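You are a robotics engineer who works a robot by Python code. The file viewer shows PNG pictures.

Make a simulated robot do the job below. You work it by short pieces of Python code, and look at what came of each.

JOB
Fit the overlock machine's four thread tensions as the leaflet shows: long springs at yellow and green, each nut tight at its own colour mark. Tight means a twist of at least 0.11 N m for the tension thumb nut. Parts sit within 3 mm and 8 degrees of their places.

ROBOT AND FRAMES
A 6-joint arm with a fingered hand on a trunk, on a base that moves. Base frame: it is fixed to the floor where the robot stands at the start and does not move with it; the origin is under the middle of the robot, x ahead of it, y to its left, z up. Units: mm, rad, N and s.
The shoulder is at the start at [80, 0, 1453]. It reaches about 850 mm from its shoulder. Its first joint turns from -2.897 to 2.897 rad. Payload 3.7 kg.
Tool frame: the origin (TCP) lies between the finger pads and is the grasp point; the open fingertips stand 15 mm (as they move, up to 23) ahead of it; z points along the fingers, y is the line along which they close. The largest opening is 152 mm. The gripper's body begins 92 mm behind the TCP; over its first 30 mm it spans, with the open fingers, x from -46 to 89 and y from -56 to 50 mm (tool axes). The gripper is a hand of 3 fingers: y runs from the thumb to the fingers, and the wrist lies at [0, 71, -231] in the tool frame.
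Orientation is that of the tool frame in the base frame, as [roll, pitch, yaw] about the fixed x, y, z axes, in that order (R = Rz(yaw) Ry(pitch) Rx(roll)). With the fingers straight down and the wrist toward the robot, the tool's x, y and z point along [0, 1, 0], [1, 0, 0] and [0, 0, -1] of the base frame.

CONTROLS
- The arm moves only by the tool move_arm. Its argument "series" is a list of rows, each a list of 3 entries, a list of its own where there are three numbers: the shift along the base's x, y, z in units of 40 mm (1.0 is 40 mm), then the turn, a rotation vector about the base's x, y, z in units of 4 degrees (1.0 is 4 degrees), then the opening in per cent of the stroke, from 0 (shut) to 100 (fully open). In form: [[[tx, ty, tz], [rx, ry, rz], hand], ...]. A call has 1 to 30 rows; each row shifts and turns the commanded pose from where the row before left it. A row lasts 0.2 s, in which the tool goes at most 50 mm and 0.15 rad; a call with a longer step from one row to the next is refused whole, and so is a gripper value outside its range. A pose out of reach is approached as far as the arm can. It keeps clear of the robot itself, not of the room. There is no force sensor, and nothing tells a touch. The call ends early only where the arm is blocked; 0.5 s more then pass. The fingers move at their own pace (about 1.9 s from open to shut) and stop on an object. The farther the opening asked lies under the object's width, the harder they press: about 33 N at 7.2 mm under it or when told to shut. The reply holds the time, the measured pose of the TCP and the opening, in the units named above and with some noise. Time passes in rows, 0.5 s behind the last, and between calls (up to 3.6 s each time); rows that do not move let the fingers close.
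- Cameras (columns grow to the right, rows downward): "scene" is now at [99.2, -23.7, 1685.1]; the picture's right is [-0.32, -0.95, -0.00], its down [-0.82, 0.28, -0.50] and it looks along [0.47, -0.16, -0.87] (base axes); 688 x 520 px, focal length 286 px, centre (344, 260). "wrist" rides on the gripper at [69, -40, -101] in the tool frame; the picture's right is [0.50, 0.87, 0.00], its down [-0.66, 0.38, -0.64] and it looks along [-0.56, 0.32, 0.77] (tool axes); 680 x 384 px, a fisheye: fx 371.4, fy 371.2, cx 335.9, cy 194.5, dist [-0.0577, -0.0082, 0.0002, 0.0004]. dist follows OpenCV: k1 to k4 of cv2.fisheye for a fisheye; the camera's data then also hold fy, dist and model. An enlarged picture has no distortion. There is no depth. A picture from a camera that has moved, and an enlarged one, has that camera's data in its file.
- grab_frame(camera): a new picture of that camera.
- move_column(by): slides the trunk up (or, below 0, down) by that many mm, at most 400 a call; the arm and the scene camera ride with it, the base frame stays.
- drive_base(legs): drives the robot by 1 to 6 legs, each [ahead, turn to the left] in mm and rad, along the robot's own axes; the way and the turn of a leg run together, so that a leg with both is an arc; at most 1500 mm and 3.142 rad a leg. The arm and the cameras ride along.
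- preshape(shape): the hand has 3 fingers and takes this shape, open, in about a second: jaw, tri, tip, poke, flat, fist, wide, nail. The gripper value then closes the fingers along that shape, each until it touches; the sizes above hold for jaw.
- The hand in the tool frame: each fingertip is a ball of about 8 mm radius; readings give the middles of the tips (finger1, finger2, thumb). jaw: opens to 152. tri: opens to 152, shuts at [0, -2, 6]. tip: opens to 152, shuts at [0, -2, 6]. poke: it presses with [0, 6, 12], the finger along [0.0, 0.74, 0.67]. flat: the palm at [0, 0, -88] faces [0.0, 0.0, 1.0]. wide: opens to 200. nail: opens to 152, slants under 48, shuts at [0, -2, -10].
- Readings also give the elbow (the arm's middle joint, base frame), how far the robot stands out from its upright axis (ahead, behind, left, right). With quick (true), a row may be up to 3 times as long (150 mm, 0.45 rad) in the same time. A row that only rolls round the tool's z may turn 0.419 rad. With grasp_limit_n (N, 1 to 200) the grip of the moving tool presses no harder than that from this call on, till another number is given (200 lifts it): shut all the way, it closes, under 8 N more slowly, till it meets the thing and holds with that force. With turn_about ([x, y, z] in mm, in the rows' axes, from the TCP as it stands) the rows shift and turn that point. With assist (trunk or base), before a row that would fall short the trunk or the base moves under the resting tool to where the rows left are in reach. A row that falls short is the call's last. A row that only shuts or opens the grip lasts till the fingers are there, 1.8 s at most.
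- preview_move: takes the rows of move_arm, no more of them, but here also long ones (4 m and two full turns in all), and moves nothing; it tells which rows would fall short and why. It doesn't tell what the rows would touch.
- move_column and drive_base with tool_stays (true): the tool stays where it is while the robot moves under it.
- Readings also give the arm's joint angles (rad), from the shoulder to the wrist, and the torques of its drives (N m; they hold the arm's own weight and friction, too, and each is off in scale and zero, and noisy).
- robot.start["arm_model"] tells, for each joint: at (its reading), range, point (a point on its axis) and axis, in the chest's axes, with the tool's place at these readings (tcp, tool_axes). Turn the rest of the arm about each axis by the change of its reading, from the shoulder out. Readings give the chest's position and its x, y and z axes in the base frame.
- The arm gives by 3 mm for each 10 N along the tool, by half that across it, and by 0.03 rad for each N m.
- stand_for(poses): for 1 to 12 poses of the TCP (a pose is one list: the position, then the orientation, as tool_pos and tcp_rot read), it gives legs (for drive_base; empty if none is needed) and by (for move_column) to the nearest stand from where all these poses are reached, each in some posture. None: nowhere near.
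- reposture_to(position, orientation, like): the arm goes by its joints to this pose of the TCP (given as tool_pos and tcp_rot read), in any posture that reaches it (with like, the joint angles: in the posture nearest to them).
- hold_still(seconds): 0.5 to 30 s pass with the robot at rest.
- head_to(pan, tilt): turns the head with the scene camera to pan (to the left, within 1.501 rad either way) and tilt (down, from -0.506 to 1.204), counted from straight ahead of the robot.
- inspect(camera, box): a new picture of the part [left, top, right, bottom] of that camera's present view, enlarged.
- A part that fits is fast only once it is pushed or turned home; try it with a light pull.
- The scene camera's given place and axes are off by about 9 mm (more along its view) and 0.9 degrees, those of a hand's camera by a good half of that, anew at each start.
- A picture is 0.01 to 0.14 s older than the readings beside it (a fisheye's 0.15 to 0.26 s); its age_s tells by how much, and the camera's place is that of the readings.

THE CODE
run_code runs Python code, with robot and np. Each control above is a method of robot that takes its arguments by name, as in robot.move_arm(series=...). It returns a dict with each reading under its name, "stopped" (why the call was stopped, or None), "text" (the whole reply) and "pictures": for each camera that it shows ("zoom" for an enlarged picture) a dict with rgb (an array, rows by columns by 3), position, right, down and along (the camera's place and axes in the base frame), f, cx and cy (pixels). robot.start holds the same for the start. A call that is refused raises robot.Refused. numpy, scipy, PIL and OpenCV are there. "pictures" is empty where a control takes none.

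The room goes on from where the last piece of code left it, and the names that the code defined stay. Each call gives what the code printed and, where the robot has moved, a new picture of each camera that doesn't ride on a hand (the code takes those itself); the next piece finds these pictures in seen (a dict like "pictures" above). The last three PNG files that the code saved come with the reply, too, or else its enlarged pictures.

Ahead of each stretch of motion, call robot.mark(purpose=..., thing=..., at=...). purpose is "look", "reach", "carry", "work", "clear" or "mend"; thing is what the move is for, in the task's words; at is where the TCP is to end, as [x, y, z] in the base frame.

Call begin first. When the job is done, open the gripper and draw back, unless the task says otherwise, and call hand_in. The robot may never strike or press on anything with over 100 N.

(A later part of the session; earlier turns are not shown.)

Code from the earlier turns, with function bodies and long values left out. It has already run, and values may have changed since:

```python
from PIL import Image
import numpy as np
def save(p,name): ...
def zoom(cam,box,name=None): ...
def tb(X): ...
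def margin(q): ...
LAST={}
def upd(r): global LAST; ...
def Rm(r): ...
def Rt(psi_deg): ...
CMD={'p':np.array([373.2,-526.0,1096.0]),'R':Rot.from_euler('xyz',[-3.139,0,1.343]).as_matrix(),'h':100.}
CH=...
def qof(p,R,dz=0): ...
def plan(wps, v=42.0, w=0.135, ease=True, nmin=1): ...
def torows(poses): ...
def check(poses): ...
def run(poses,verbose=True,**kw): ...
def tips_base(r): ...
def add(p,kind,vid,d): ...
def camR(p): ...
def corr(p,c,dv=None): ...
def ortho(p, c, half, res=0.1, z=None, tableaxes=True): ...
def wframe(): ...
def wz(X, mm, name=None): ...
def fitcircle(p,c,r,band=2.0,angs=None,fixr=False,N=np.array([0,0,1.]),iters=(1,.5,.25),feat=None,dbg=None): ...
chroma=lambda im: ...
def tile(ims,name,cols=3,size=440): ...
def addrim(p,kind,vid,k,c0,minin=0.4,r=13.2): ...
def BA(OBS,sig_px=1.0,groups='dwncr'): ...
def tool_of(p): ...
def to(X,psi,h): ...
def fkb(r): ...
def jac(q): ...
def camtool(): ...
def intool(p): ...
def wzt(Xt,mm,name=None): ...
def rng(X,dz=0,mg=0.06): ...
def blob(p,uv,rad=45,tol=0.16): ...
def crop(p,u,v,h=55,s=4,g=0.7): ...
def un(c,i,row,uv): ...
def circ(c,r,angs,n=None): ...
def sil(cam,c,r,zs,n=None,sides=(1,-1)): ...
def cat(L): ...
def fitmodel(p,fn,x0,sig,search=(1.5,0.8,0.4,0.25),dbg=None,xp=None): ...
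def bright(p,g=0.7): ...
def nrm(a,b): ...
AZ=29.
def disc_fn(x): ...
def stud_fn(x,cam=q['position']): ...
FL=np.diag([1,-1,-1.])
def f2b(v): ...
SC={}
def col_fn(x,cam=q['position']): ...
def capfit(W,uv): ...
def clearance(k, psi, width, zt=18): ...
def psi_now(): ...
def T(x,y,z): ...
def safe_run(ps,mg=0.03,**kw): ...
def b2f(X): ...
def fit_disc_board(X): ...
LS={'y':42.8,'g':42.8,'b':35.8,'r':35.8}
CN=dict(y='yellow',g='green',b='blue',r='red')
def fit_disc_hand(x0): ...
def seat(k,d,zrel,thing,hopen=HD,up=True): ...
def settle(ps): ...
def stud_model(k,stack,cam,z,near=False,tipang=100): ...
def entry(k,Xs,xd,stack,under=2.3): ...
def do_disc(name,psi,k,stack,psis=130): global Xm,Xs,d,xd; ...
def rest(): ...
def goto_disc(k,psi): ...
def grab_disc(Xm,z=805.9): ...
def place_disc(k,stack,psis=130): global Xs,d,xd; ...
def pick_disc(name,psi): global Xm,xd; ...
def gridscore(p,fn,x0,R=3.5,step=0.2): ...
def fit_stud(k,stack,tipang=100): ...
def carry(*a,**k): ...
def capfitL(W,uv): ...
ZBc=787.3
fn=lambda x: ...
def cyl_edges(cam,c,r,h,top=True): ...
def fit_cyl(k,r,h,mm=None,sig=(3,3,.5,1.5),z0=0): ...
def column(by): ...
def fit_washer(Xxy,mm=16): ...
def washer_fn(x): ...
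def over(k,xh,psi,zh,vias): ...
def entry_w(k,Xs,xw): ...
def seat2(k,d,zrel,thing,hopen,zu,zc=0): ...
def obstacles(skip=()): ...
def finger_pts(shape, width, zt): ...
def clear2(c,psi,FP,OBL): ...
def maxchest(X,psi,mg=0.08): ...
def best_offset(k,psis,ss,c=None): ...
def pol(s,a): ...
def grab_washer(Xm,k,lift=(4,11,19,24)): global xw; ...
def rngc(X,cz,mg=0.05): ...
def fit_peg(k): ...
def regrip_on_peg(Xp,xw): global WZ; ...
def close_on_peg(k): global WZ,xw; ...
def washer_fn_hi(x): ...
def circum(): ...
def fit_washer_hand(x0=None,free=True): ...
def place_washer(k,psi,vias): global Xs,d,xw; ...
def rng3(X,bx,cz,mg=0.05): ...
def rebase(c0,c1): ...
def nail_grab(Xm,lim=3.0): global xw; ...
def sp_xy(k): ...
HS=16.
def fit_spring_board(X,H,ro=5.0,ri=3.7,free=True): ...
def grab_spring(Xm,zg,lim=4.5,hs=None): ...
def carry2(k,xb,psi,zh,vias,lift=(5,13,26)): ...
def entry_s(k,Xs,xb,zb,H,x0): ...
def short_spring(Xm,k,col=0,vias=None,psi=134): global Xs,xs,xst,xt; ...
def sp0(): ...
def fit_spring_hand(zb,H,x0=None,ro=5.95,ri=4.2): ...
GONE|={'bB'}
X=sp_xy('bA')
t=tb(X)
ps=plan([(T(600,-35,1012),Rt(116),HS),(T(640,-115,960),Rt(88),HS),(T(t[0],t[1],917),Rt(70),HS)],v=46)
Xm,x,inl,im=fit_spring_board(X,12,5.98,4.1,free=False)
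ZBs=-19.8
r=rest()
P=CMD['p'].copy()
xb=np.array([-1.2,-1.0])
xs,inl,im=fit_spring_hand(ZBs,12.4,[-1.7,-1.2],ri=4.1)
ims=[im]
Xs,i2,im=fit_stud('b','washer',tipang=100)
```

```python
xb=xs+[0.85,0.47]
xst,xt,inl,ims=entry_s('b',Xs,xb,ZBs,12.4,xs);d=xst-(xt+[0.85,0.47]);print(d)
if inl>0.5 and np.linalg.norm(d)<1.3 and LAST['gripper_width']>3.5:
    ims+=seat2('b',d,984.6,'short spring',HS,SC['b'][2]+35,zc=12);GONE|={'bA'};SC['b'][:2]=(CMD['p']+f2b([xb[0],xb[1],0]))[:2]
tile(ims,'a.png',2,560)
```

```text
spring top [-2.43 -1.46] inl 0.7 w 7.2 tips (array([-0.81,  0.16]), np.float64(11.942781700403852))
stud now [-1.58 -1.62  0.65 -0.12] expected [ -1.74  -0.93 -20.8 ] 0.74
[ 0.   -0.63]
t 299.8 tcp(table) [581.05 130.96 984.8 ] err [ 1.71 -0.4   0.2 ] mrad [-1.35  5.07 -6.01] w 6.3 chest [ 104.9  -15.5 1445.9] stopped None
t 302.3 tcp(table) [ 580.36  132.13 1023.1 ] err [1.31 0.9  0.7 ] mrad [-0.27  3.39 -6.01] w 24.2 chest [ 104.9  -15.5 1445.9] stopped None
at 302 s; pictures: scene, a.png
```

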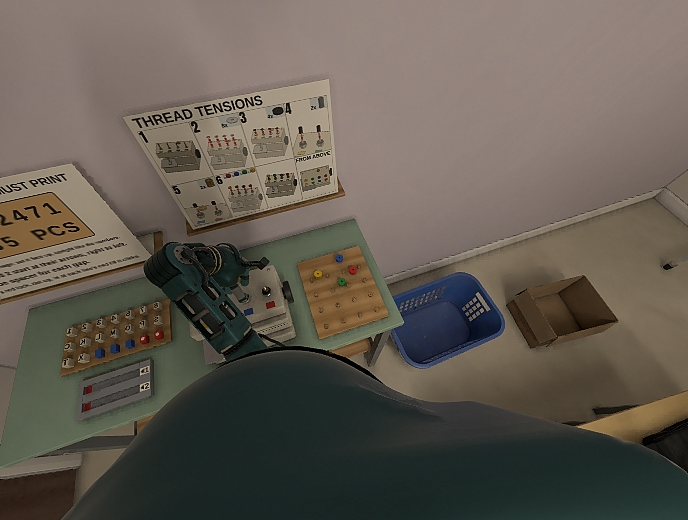

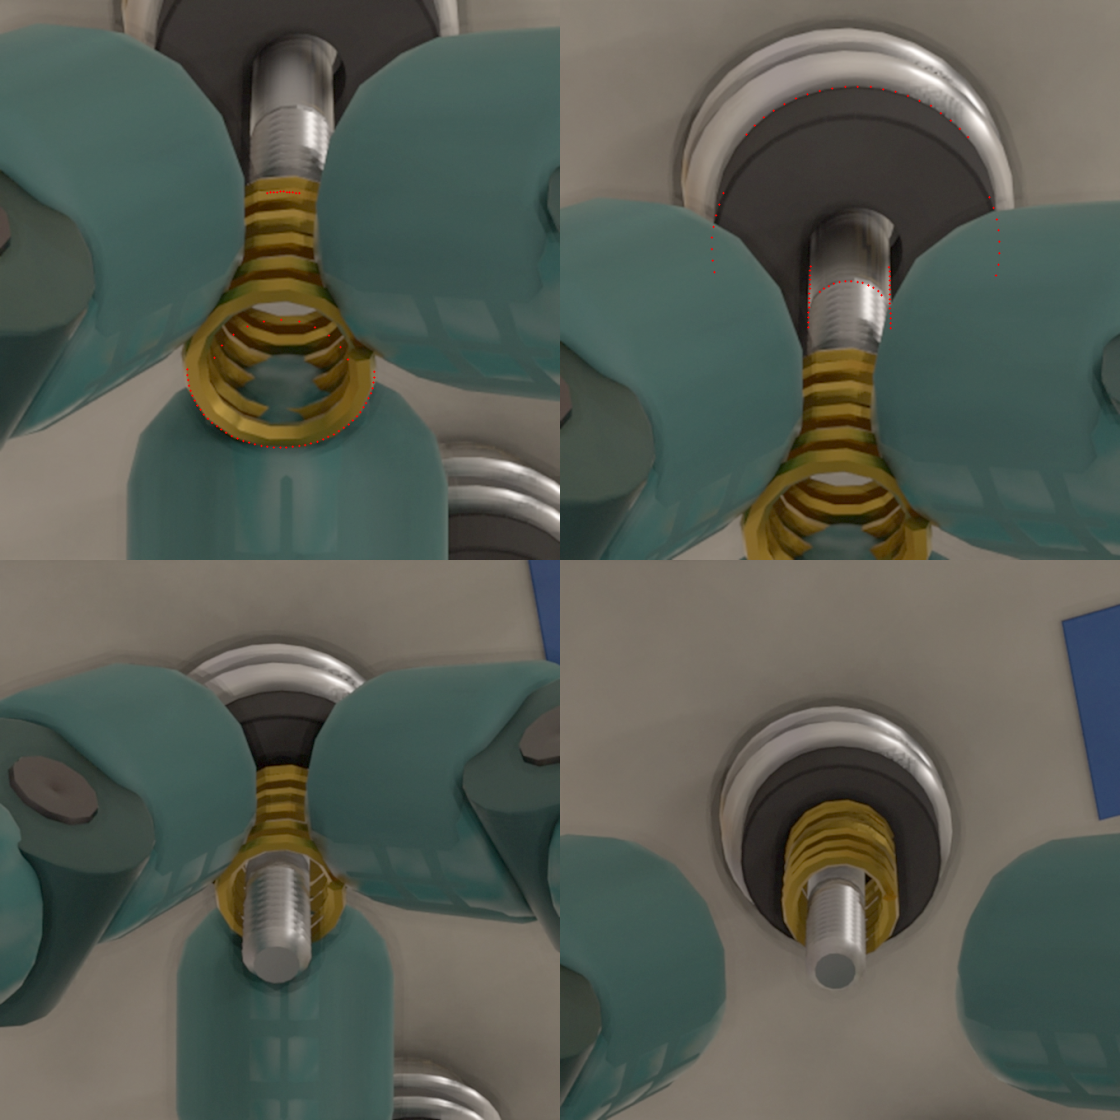

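```python
for k,skip in [('nr',[]),('nb',['nr']),('ng',['nr','nb']),('ny',['nr','nb','ng'])]:
    c=tb(sp_xy(k))[:2];OBL=obstacles([k]+skip);FP=finger_pts('jaw',34,21)
    print(k,c,[(p,float(round(clear2(c,p,FP,OBL)[0],1)),clear2(c,p,FP,OBL)[1],maxchest((*c,ZBc+21),p)) for p in (list(range(66,100,4)) if k=='nr' else range(100,155,10))])
print(LAST['trunk travel left (down, up)'],{k:tb(v) for k,v in SC.items()})
```

```text
nr [ 650.23 -207.63] [(66, 3.1, 'ng', 1340), (70, 2.6, 'ng', 1350), (74, 2.1, 'ng', 1360), (78, 2.3, 'ng', 1360), (82, 2.1, 'p13', 1370), (86, 0.4, 'p13', 1380), (90, -1.3, 'p13', 1390), (94, -3.0, 'p13', 1390), (98, -3.0, 'p13', 1400)]
nb [ 711.8  -177.63] [(100, 5.8, 'p12', 1320), (110, 5.6, 'p12', 1340), (120, 5.4, 'p12', 1360), (130, 5.3, 'p12', 1370), (140, 7.0, 'p12', 1380), (150, 13.0, 'p12', 1380)]
ng [ 619.14 -157.16] [(100, 2.8, 'p22', 1450), (110, 6.5, 'p22', 1450), (120, 6.3, 'p22', 1450), (130, 2.6, 'p22', 1450), (140, -0.6, 'p22', 1450), (150, -3.1, 'p22', 1450)]
ny [672.45 -87.75] [(100, 2.1, 'p11', 1400), (110, 5.5, 'p11', 1420), (120, 10.0, 'p11', 1430), (130, 5.8, 'p10', 1440), (140, 2.2, 'p10', 1450), (150, -2.0, 'p10', 1450)]
[-807.0, 33.0] {'r': array([581.63,  72.72, 987.4 ]), 'y': array([576.29, 252.01, 994.4 ]), 'g': array([579.04, 193.21, 994.4 ]), 'b': array([579.83, 132.85, 987.4 ])}
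at 302 s; pictures: none, as the robot has not moved
```

```python
HN=22.4
def fit_nut_board(X,mm=20):
    x0=b2f(np.r_[X[:2],ZBc+18.3]);wframe();p=wzt((x0-[0,0,5])*[1,-1,-1],mm);q=intool(p);im=bright(p,.6)
    fn=lambda x:cat([circ(x[:3],x[3],np.arange(0,360,5)),circ(x[:3],x[4],np.arange(0,360,10))])
    x,inl=fitmodel(q,fn,gridscore(q,fn,np.r_[x0,13,3.1],R=3),[3,3,.05,.5,.5],search=(1,.5,.25),dbg=im);print('nut',x,'expected',x0,round(inl,2))
    return CMD['p']+f2b(x[:3]),x,inl,im
X=sp_xy('nr');t=tb(X)
robot.mark(purpose='reach',thing='red nut',at=[float(X[0]),float(X[1]),808.])
ps=plan([(T(585,30,1026),Rt(130),HN),(T(600,-45,1012),Rt(117),HN),(T(638,-170,955),Rt(92),HN),(T(t[0],t[1],921),Rt(79),HN)],v=46);print(check(ps));safe_run(ps)
column(-90);r=rest();print(r['fingertips'],r['gripper_width'])
Xm,x,inl,im=fit_nut_board(X);tile([im,bright(zoom('wrist',[170,30,500,330]))],'a.png',2,680)
```

```text
[0.19, 0.2, 0.23, 0.25, 0.29, 0.34, 0.4, 0.46, 0.51, 0.38]
t 304.9 tcp(table) [ 650.83 -205.09  920.9 ] err [ 1.16  2.34 -0.1 ] mrad [ 1.36  1.58 -0.36] w 33.9 chest [ 105.4  -16.4 1446.8] stopped None
column -90 travel -90.0 tool dz -89.4 err [-0.04  1.44  0.5 ] chest [ 104.4  -15.4 1357.4] None
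[[20.6, 11.7, 5.5], [-22.3, 13.7, 5.9], [-0.8, -25.0, 6.2]] 33.9
nut [ -0.51   0.65 -25.4   13.4    3.38] expected [ -0.    0.  -25.4] 0.99
at 307 s; pictures: scene, a.png
```

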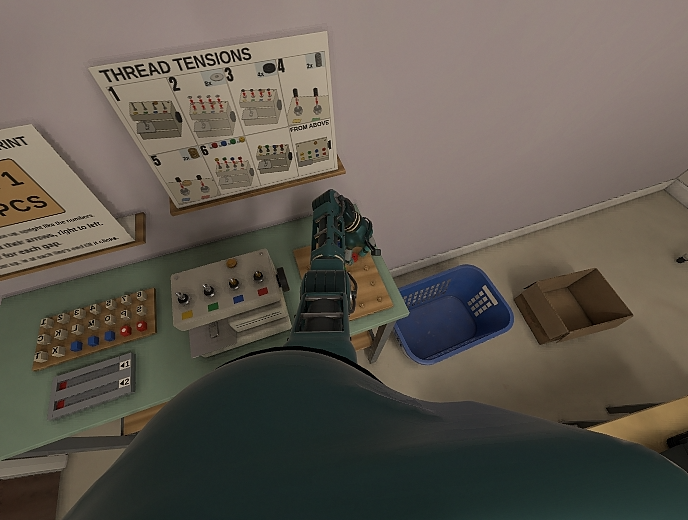

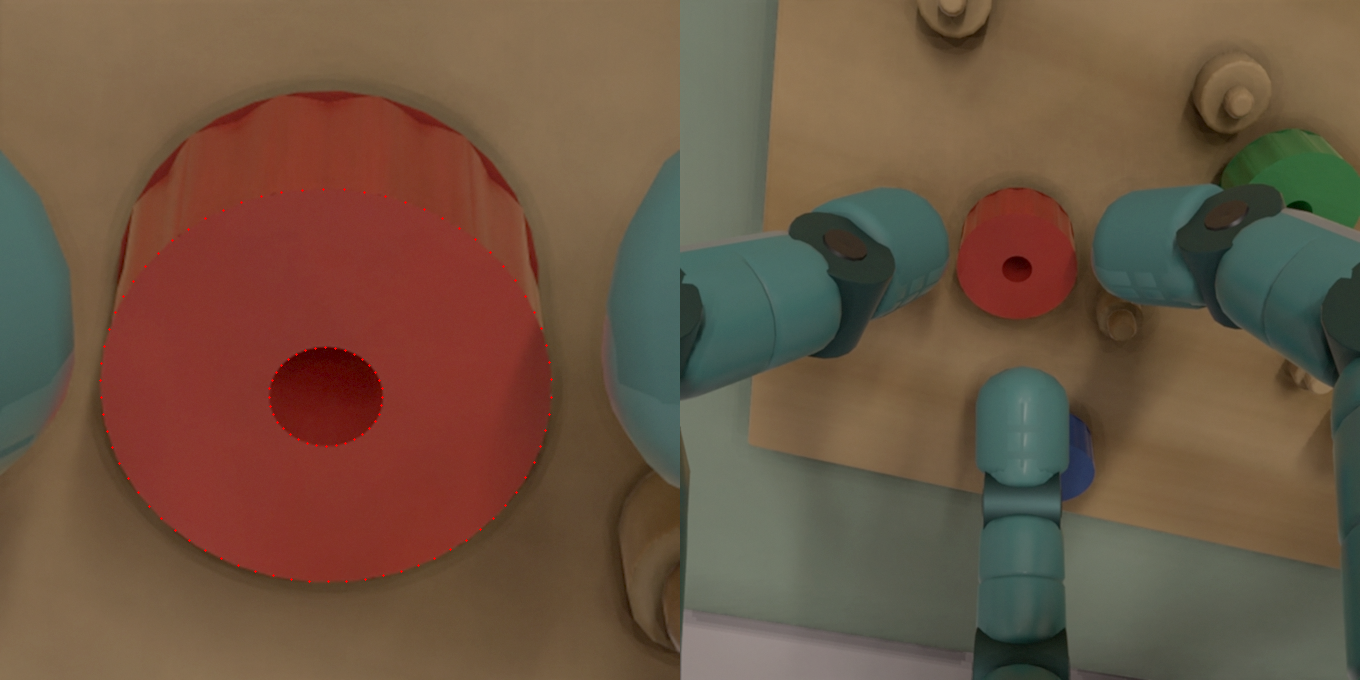

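```python
RN=13.38
def nut_fn(x):
    n=nrm(x[3],x[4]);return cat([circ(x[:3],RN,np.r_[AZ+np.arange(-35,36,4),AZ+np.arange(85,276,4)],n),circ(x[:3],3.38,np.arange(0,360,8),n)])
def fit_nut(x0,sigz=1.0,tilt=.1,R=2.5,quiet=False):
    wframe();x0=np.array(x0,float);x0=np.r_[x0,0,0] if len(x0)==3 else x0
    p=wzt((x0[:3]-[0,0,4])*[1,-1,-1],21);q=intool(p);im=bright(p,.6)
    x,inl=fitmodel(q,nut_fn,gridscore(q,nut_fn,x0,R=R),[3,3,sigz,tilt,tilt],search=(1.2,.6,.3,.25),dbg=im,xp=np.r_[x0[:3],0,0])
    if not quiet: print('nut',x[:3],'tilt',x[3:5]*57.3,'inl',round(inl,2),'w',LAST['gripper_width'],'tips',circum())
    global NP_;NP_=p
    return x,inl,im
def grab_nut(Xm,k,zg=808.):
    global xn
    R=CMD['R'];h=CMD['h'];xy=(Xm-f2b([-0.4,-0.5,0]))[:2]
    r=safe_run([(np.r_[xy,z],R,h) for z in (zg+13,zg+5,zg+1,zg)]+[(np.r_[xy,zg],R,0)]*3,grasp_limit_n=10,mg=0.0)
    assert 20<r['gripper_width']<28
    robot.mark(purpose='carry',thing='%s nut to the %s stud'%(CN[k],CN[k]),at=[float(a) for a in SC[k][:2]]+[float(SC[k][2]+17)])
    P=CMD['p'].copy();safe_run([(P+[0,0,z],R,0) for z in (5,14,22,25)],mg=0)
    xn,inl,im=fit_nut([-.4,-.5,ZBc+18.3-zg]);return inl,im
inl,im=grab_nut(Xm,'r');Image.fromarray(im).save('a.png')
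```

```text
t 309.3 tcp(table) [ 650.05 -207.43  808.2 ] err [0.24 1.33 0.2 ] mrad [ 1.36  1.58 -0.36] w 21.4 chest [ 104.9  -15.6 1357.4] stopped None
t 310.5 tcp(table) [ 649.97 -207.55  833.  ] err [0.14 1.23 0.  ] mrad [ 1.36  1.58 -0.36] w 21.3 chest [ 104.6  -15.5 1357.4] stopped None
nut [-0.74 -1.94 -1.11] tilt [-0.43 -0.25] inl 1.0 w 21.3 tips (array([-1.13, -0.56]), np.float64(18.809873858516294))
at 310 s; pictures: scene, a.png
```

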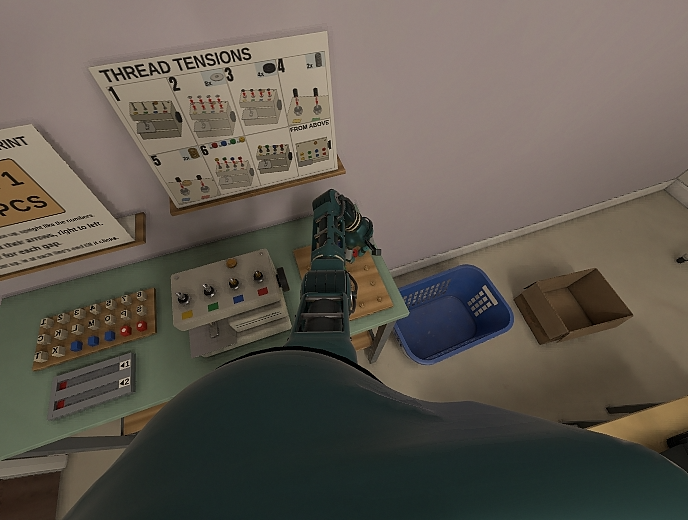

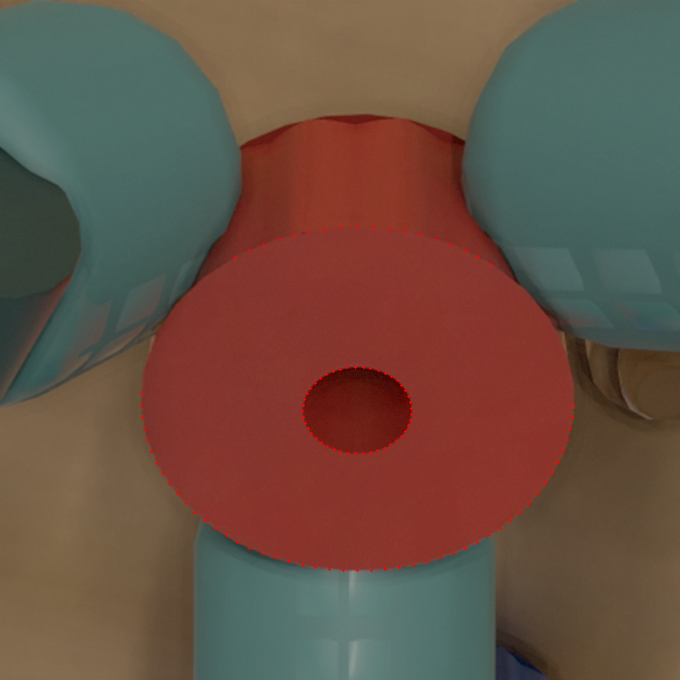

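```python
column(120);print(LAST['gripper_width'],LAST['trunk travel left (down, up)']);assert LAST['gripper_width']>19
print({k:rng3((*tb(SC[k])[:2],SC[k][2]+16),0,CH['p'][2],0.03) for k in 'rbgy'},rng3((*tb(SC['r'])[:2],1028),0,CH['p'][2],0.03))
carry2('r',xn,174,SC['r'][2]+41,[(625,-120,1005,116),(595,0,1030,152)],lift=())
xn,i1,im1=fit_nut(xn);Xs,i2,im2=fit_stud('r','spring',tipang=120);tile([im1,im2],'a.png',2,680)
```

```text
column 120 travel 120.0 tool dz 119.8 err [ 0.64  1.03 -0.2 ] chest [ 104.8  -16.  1476.8] None
21.1 [-837.0, 3.0]
{'r': (100, 180), 'b': (106, 188), 'g': (112, 196), 'y': (112, 202)} (106, 178)
[0.52, 0.51, 0.5, 0.5, 0.5, 0.5, 0.5, 0.48, 0.4, 0.33, 0.26, 0.19, 0.1, 0.12, 0.13]
t 316.0 tcp(table) [ 583.84   74.19 1029.2 ] err [0.89 2.27 0.8 ] mrad [-1.14 -0.23 -2.23] w 20.8 chest [ 104.9  -15.8 1476.8] stopped None
nut [-1.17 -1.87 -1.48] tilt [-0.34 -0.08] inl 1.0 w 20.8 tips (array([-1.37, -0.41]), np.float64(18.677355144478216))
stud r [ 0.46 -0.87  0.    0.  ] inl 1.0 vs known [ 0.62 -1.49  0.  ]
at 316 s; pictures: scene, a.png
```

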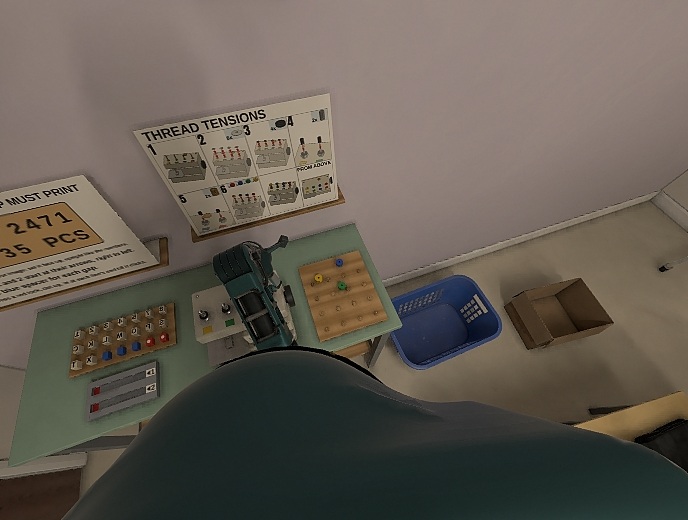

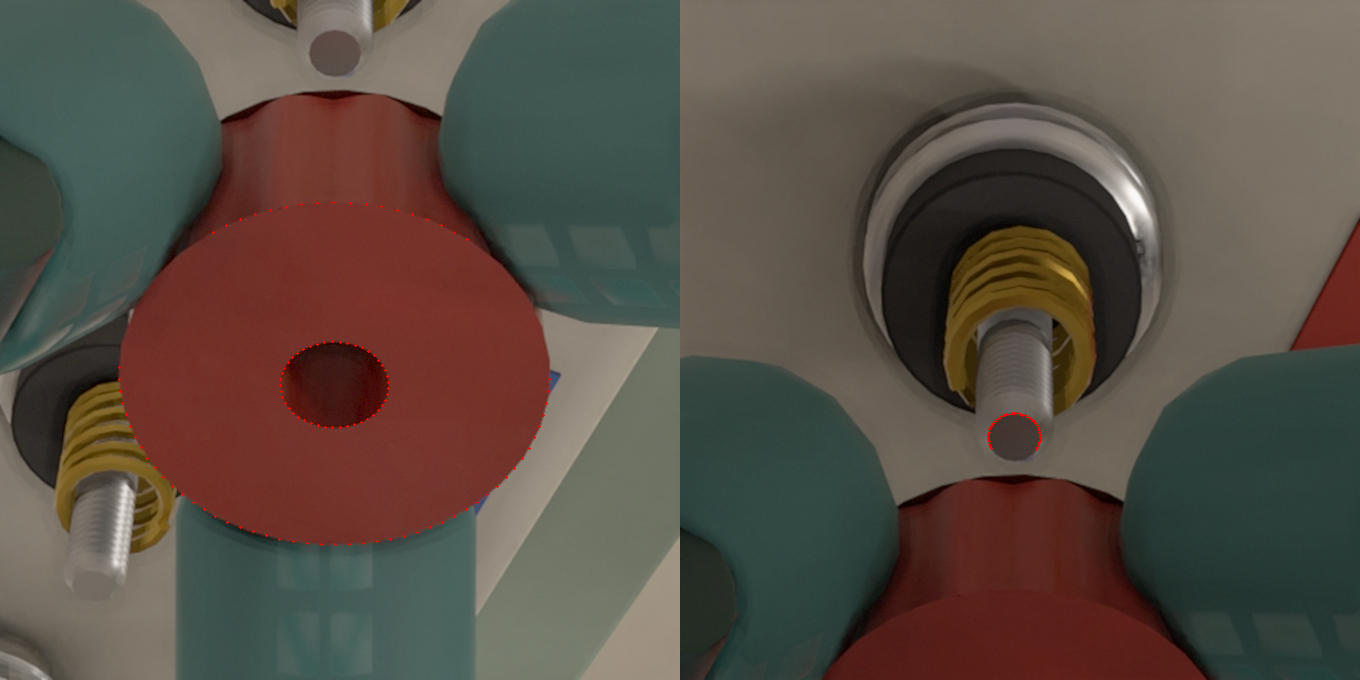

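```python
def fit_stack(k,Xs,ang=100,sigz=0.01,x0w=None):
    # washer outline in the flat tool frame; returns its centre
    x0=b2f(Xs)-[0,0,LS[k]-12.4];x0[:2]+=0 if x0w is None else x0w
    p=wzt(x0*[1,-1,-1],17);q=intool(p);im=bright(p,.6)
    fn=lambda x:cat([circ(x[:3]-[0,0,5.1],11,AZ+np.arange(-min(ang,70),min(ang,70)+1,4))]+([circ(x[:3]-[0,0,.3],11,AZ+np.r_[np.arange(-ang,-84,4),np.arange(86,ang+1,4)])] if ang>86 else []))
    x,inl=fitmodel(q,fn,gridscore(q,fn,x0,R=1.6),[3,3,sigz],search=(.8,.4,.25),dbg=im);print('washer',x,'expected',x0,round(inl,2));return x,inl,im
xw_,inl,im=fit_stack('r',Xs,130,3);xw0,inl,im=fit_stack('r',Xs,130);WO=xw0[:2]-b2f(Xs)[:2];ims=[im]
HNUT=18.6
def lower_to(Xs,xn,gap):
    xb=np.array([xn[0]-xn[3]*HNUT,xn[1]-xn[4]*HNUT,xn[2]-HNUT]);tg=Xs-f2b(xb);R=CMD['R']
    safe_run([(np.r_[tg[:2],tg[2]+dz],R,0) for dz in (gap+10,gap+3,gap+.5,gap+.1,gap)]);return xb
xn[:3]=[-1.35,-1.97,-1.75]
xb=lower_to(Xs,xn,1.0);xn2,i1,im1=fit_nut(xn);xw1,inl,im=fit_stack('r',Xs,60,x0w=WO);print('stud - nut',xw1[:2]-WO-xb[:2])
tile(ims+[im1,im],'a.png',3,460)
```

```text
washer [  0.26  -0.59 -64.99] expected [  0.46  -0.87 -64.4 ] 1.0
washer [  0.46  -0.47 -64.4 ] expected [  0.46  -0.87 -64.4 ] 1.0
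t 318.0 tcp(table) [ 585.7    71.95 1010.1 ] err [1.74 1.63 1.35] mrad [ 0.75 -0.89 -2.23] w 20.8 chest [ 104.8  -15.8 1476.8] stopped None
nut [-1.17 -1.93 -1.56] tilt [-0.23 -0.11] inl 0.99 w 20.8 tips (array([-1.37, -0.41]), np.float64(18.677355144478216))
washer [ -0.66  -2.11 -44.75] expected [ -1.24  -1.55 -44.75] 1.0
stud - nut [ 0.58 -0.56]
at 318 s; pictures: scene, a.png
```

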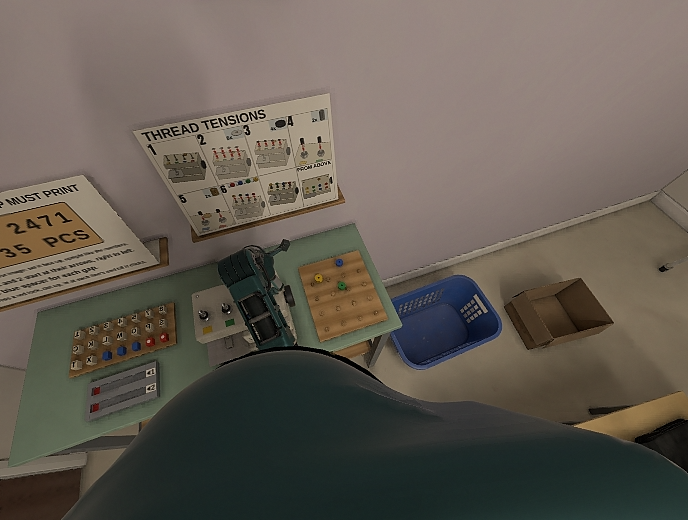

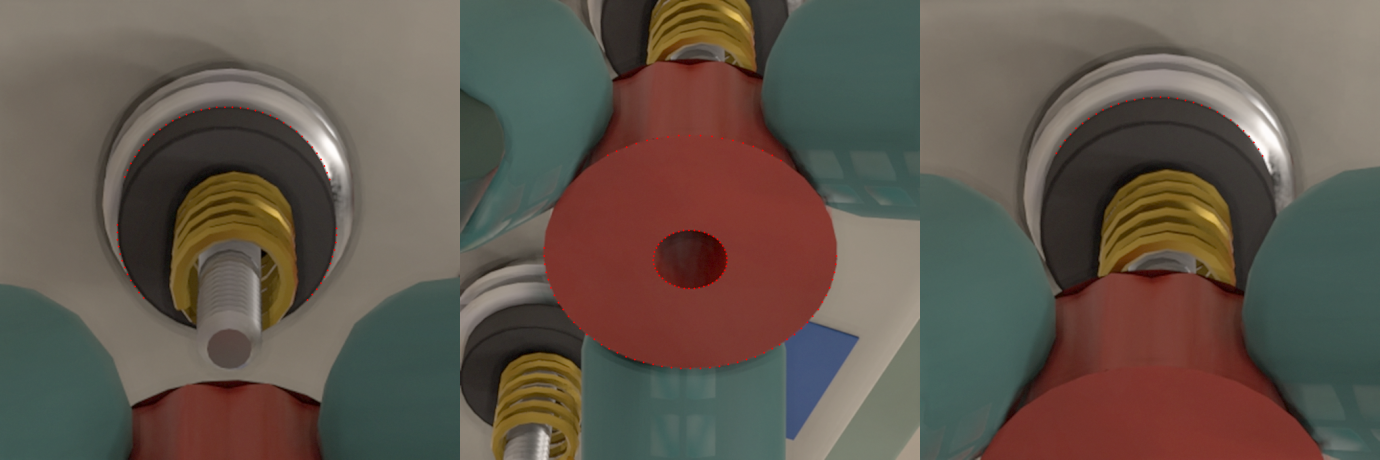

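```python
R=CMD['R'];P=CMD['p']+f2b([0.55,-0.5,0]);SC['r'][:2]=(P+f2b([xb[0],xb[1],0]))[:2];Xs=SC['r'].copy()
print(LAST['joint torques'])
r=safe_run([(P-[0,0,z],R,0) for z in (0.3,2,3.5,4.9,5)]);print(r['joint torques'])
xn2,i1,im1=fit_nut(xn);xw1,inl,im=fit_stack('r',Xs,60,x0w=WO)
def along(v): return v[0]*np.cos(np.radians(AZ))+v[1]*np.sin(np.radians(AZ)),-v[0]*np.sin(np.radians(AZ))+v[1]*np.cos(np.radians(AZ))
print('washer off (along view, across)',along(xw1[:2]-WO-xb[:2]))
tile([im1,im],'a.png',2,560)
```

```text
[1.24, 8.81, 2.04, 6.57, -0.21, 0.68, 0.29]
t 319.5 tcp(table) [ 584.67   72.84 1004.8 ] err [1.6  3.08 1.05] mrad [ 0.75 -0.89 -2.23] w 21.7 chest [ 104.8  -15.6 1476.8] stopped None
[1.52, 8.64, 2.02, 6.34, -0.37, 0.67, 0.23]
nut [-1.24 -1.83 -1.38] tilt [-0.34  0.64] inl 1.0 w 21.7 tips (array([-1.37, -0.41]), np.float64(18.677355144478216))
washer [ -1.61  -1.78 -39.75] expected [ -1.24  -1.55 -39.75] 1.0
washer off (along view, across) (np.float64(-0.4354067122918782), np.float64(-0.021524137056980502))
at 319 s; pictures: scene, a.png
```

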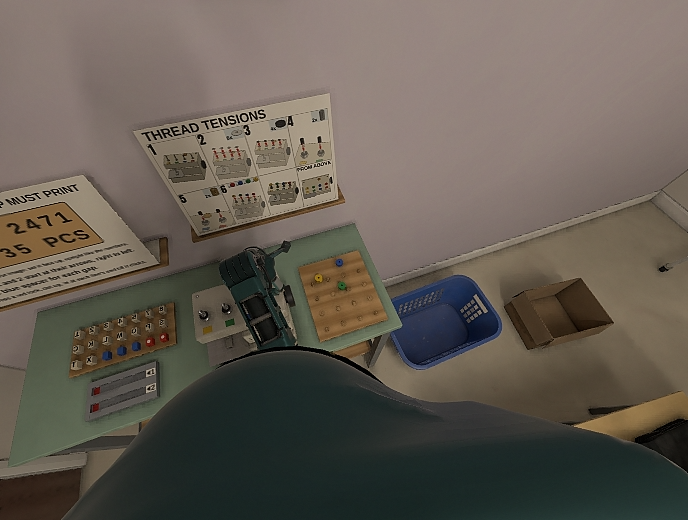

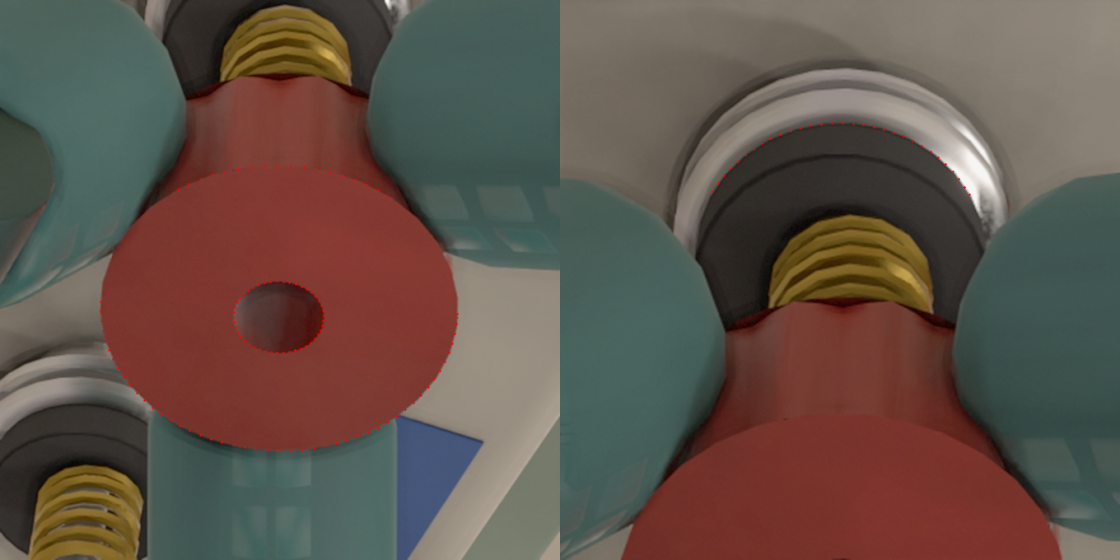

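```python
def depth_report(k,xn0,ims=None):
    xn2,i1,im1=fit_nut(xn0,quiet=True);xw1,inl,im=fit_stack(k,SC[k],60,x0w=WO)
    a,c=along(xw1[:2]-WO-xn2[:2]);held=a/0.56
    dep=SC[k][2]-(CMD['p'][2]+xn2[2]-HNUT)
    print('nut in hand',xn2[:3],xn2[3:]*57.3,'| commanded depth %.1f, arm held back %.1f, across %.1f'%(dep,held,c),'torq',LAST['joint torques'],'w',LAST['gripper_width'])
    if ims is not None: ims+=[im1,im]
    return xn2,dep-held
P=CMD['p'].copy();r=safe_run([(P-[0,0,z],R,0) for z in (1.5,3,3.9,4)]);ims=[];xn2,dep=depth_report('r',xn2,ims);tile(ims,'a.png',2,560)
```

```text
t 320.8 tcp(table) [ 584.19   71.81 1002.2 ] err [0.9  2.18 2.45] mrad [ 3.25 -2.83 -4.24] w 22.0 chest [ 103.6  -16.1 1477.1] stopped None
washer [ -0.8   -1.27 -35.75] expected [ -1.24  -1.55 -35.75] 1.0
nut in hand [-1.31 -1.79 -0.92] [0.23 0.29] | commanded depth 7.2, arm held back 0.9, across -0.1 torq [2.16, 7.45, 2.0, 5.32, -0.71, 0.27, 0.07] w 22.0
at 321 s; pictures: scene, a.png
```

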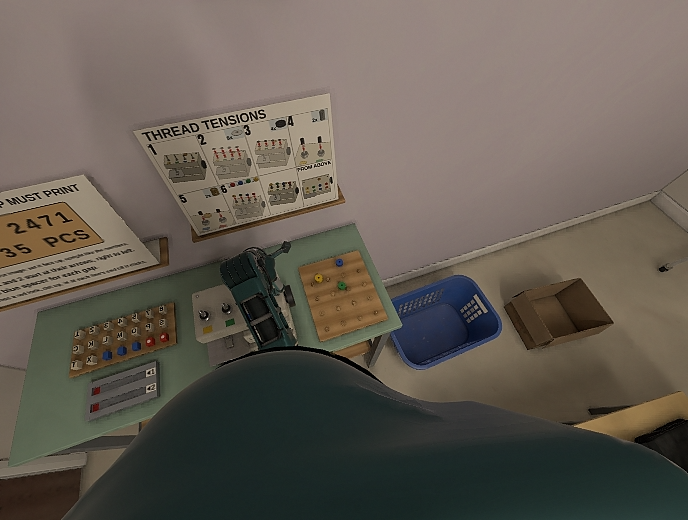

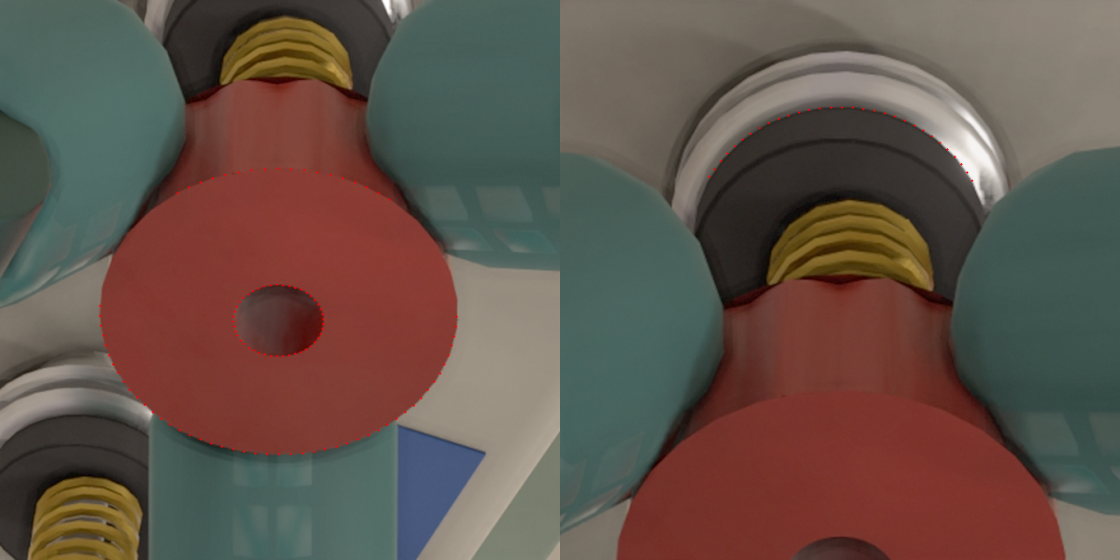

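```python
def pose_about(k,off,psi,z,h):
    return (np.r_[(SC[k]-Rt(psi)@FL@np.array([off[0],off[1],0]))[:2],z],Rt(psi),h)
off=b2f(SC['r'])[:2];z0=CMD['p'][2];print(off,z0)
robot.mark(purpose='work',thing='red nut: screw it down',at=[float(a) for a in SC['r'][:2]]+[float(z0-5)])
ps=[pose_about('r',off,p,z0-0.3*i/9,0) for i,p in enumerate(np.linspace(174,104,10))][1:];print(check(ps))
r=safe_run(ps);r=rest();ims=[];WOt=f2b([0,0,0])
WOb=Rt(174)@FL@np.r_[WO,0]
WO=(FL@CMD['R'].T@WOb)[:2]
xn2,dep=depth_report('r',xn2,ims);print(dep);tile(ims,'a.png',2,560)
```

```text
[-1.24 -1.94] 999.75
[0.29, 0.42, 0.51, 0.45, 0.39, 0.32, 0.25, 0.17, 0.1]
t 323.1 tcp(table) [ 582.45   71.81 1001.6 ] err [1.84 2.73 2.15] mrad [-4.57 -2.06 -1.51] w 21.2 chest [ 104.   -16.  1477.1] stopped None
washer [ -0.5   -2.1  -35.45] expected [ -1.61  -1.81 -35.45] 1.0
nut in hand [-1.21 -2.16 -1.05] [0.26 0.43] | commanded depth 7.6, arm held back 1.6, across -0.6 torq [2.31, 9.14, 1.95, 4.75, -0.96, -0.11, 0.15] w 20.5
5.965534295886273
at 324 s; pictures: scene, a.png
```

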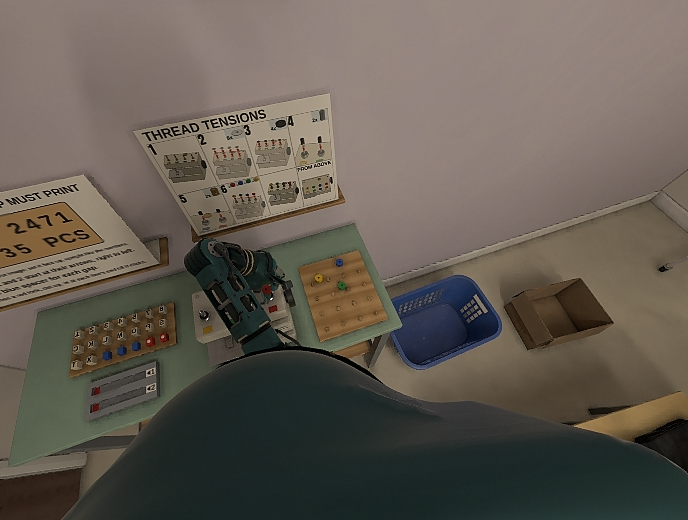

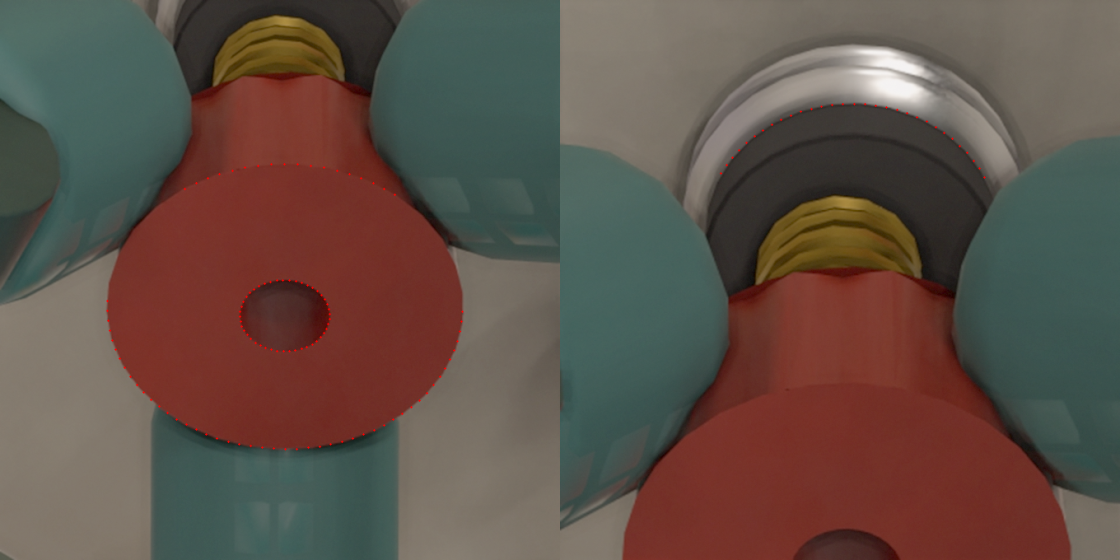

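```python
import inspect as _ins
ims=[]
WO=b2f(CMD['p']+WOb)[:2]
print(WO)
xn2,d=depth_report('r',np.array([-1.21,-2.16,-1.05,0,0]),ims)
print(d)
p=wframe();save(p,'w.png')
p2=wzt([0,0,10],40,'z.png')
tile(ims,'t.png',2,600)
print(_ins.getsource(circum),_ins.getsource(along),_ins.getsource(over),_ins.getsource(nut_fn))
```

```text
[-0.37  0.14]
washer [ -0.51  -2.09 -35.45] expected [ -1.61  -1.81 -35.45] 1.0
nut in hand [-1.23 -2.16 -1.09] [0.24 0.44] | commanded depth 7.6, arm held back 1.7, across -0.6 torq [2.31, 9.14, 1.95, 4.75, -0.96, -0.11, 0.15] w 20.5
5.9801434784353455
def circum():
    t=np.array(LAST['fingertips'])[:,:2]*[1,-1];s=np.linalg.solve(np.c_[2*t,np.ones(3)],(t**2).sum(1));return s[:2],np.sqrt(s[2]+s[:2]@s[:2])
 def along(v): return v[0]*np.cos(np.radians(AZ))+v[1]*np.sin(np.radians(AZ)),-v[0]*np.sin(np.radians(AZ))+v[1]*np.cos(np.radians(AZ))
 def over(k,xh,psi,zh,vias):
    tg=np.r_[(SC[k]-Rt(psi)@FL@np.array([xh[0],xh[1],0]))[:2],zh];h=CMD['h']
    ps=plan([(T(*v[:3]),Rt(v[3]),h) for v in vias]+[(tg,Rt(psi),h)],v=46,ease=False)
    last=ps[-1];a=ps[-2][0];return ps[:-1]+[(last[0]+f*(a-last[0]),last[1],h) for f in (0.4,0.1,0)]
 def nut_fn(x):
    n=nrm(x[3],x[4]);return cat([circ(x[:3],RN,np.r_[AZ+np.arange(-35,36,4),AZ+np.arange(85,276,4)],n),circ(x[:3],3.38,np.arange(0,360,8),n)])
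at 324 s; pictures: w.png, z.png, t.png
```

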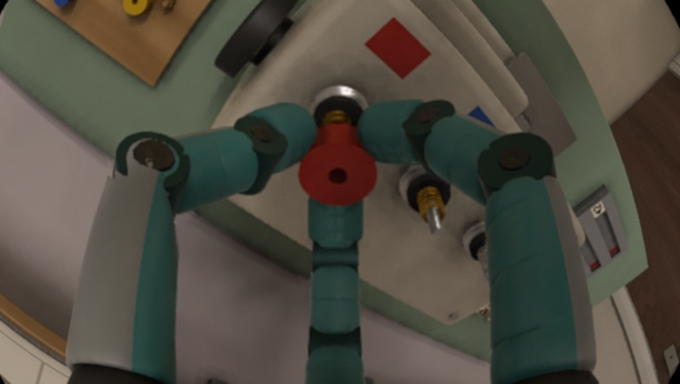

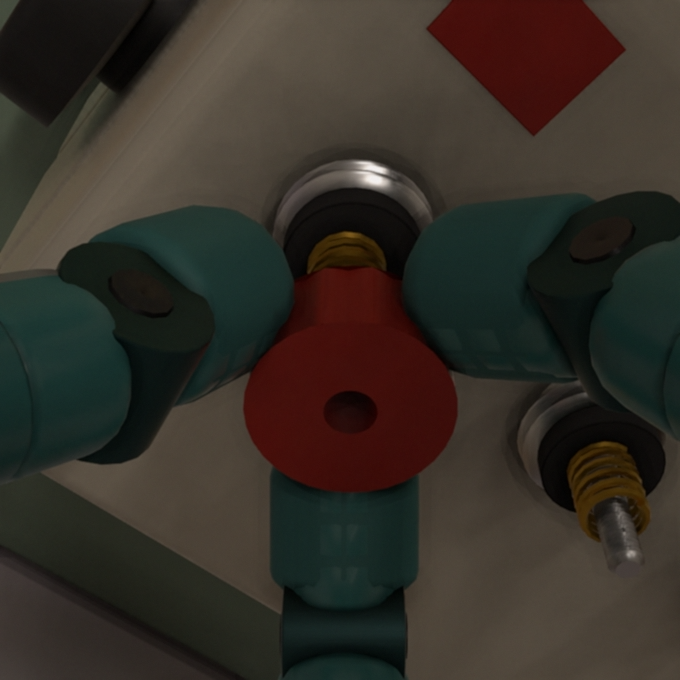

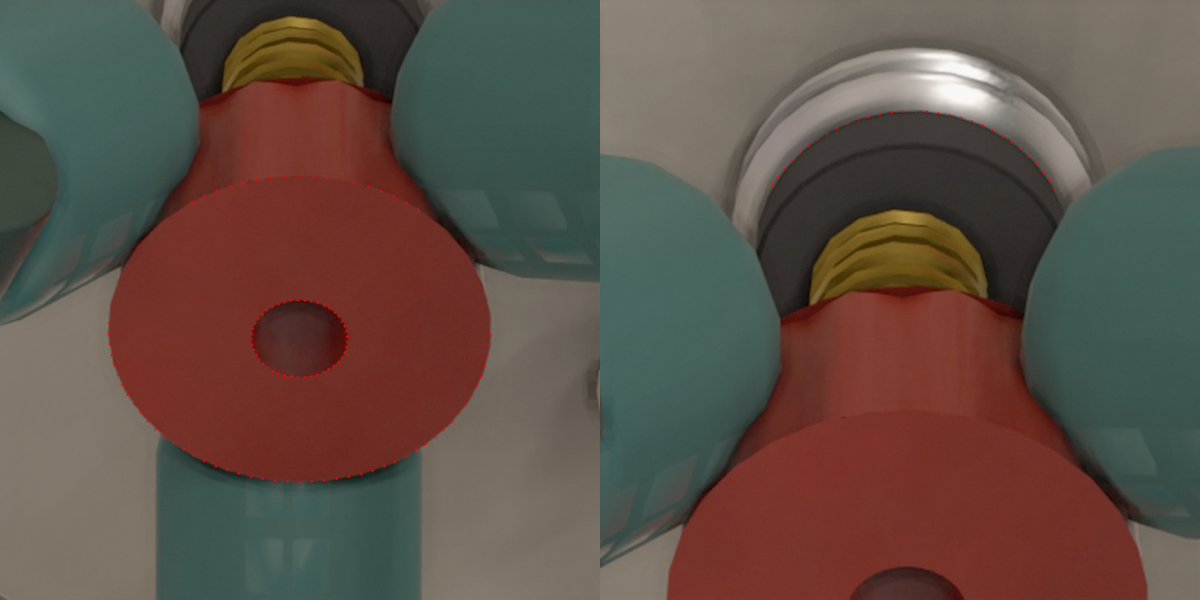

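```python
print(robot.start['arm_model'])
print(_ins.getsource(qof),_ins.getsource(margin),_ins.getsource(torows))
for a in range(60,260,10):
    q=qof(np.r_[SC['r'][:2],999.],Rt(a));print(a,np.round(q,2),round(margin(q),2))
```

```text
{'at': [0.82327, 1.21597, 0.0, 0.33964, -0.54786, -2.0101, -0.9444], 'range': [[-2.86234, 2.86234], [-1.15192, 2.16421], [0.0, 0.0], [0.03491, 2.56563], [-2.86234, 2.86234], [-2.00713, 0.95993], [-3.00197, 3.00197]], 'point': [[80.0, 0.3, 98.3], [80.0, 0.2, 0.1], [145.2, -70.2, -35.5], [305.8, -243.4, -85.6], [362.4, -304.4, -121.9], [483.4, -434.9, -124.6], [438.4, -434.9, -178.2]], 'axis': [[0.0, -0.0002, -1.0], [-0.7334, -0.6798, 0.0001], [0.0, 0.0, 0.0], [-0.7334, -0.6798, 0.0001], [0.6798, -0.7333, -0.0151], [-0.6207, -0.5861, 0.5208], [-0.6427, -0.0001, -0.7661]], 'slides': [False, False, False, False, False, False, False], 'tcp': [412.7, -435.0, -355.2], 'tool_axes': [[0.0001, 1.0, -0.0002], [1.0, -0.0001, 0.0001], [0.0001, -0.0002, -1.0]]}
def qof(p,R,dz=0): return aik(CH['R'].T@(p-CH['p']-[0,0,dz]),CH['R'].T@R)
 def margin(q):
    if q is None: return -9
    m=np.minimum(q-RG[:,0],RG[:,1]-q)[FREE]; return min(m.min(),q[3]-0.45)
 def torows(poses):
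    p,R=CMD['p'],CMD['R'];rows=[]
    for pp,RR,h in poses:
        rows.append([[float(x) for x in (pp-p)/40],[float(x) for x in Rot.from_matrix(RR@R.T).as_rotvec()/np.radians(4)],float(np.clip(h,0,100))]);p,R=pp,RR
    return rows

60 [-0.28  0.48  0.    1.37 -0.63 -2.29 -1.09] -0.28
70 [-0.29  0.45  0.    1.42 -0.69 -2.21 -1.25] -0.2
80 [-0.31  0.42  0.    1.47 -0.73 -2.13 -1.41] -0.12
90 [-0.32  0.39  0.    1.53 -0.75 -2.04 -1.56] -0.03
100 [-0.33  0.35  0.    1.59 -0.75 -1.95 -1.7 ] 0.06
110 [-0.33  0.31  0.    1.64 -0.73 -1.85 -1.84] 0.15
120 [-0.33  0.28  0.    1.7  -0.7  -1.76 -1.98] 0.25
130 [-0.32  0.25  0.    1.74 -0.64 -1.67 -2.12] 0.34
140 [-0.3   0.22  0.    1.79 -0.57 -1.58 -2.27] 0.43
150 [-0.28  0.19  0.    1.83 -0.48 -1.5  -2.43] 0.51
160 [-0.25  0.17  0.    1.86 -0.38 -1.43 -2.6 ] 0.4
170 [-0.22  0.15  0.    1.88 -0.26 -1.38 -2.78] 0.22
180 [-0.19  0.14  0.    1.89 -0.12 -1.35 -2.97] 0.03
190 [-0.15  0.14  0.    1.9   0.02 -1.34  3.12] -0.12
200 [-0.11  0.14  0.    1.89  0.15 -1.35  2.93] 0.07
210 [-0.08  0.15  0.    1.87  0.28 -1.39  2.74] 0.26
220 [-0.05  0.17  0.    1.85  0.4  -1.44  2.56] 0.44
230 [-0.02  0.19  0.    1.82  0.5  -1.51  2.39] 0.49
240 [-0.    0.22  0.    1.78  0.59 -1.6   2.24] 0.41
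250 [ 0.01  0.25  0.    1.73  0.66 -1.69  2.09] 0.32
at 324 s; pictures: none, as the robot has not moved
```

```python
robot.mark(purpose='work',thing='screw the red nut down',at=[float(a) for a in SC['r'][:2]]+[999.5])
OFF=np.array([-0.4,-0.7])
P0=CMD['p'].copy()
pa=pose_about('r',OFF,178,999.6,HN)
print(P0,pa[0],pose_about('r',OFF,104,999.6,HN)[0])
ps=[(P0+[0,0,0.6],CMD['R'],HN),(np.r_[pa[0][:2],999.6],CMD['R'],HN)]
for f in (0.12,0.36,0.64,0.88,1.0): ps.append((ps[1][0],Rt(104+74*f),HN))
print(check(ps))
safe_run(ps)
rest()
ims=[]
xa,i1,im=fit_nut([-.4,-.7,0.4]);ims.append(im)
xw1,inl,im=fit_stack('r',SC['r'],100,x0w=[-.37,.14]);ims.append(im)
print(b2f(SC['r']))
tile(ims,'t.png',2,600)
```

```text
[581.56 -66.33 999.45] [583.35 -64.94 999.6 ] [582.39 -65.07 999.6 ]
[0.1, 0.1, 0.18, 0.35, 0.52, 0.24, 0.07]
t 326.2 tcp(table) [ 584.15   72.   1000.6 ] err [1.75 1.14 1.  ] mrad [-6.03 -3.12 -0.04] w 32.9 chest [ 104.4  -15.7 1476.8] stopped None
nut [-1.38 -0.63  0.39] tilt [0.63 0.52] inl 1.0 w 32.9 tips (array([ 0.26, -1.17]), np.float64(25.873155626392492))
washer [ -1.65  -0.44 -35.6 ] expected [ -0.77  -0.56 -35.6 ] 1.0
[ -0.4  -0.7 -12.2]
at 327 s; pictures: scene, t.png
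```

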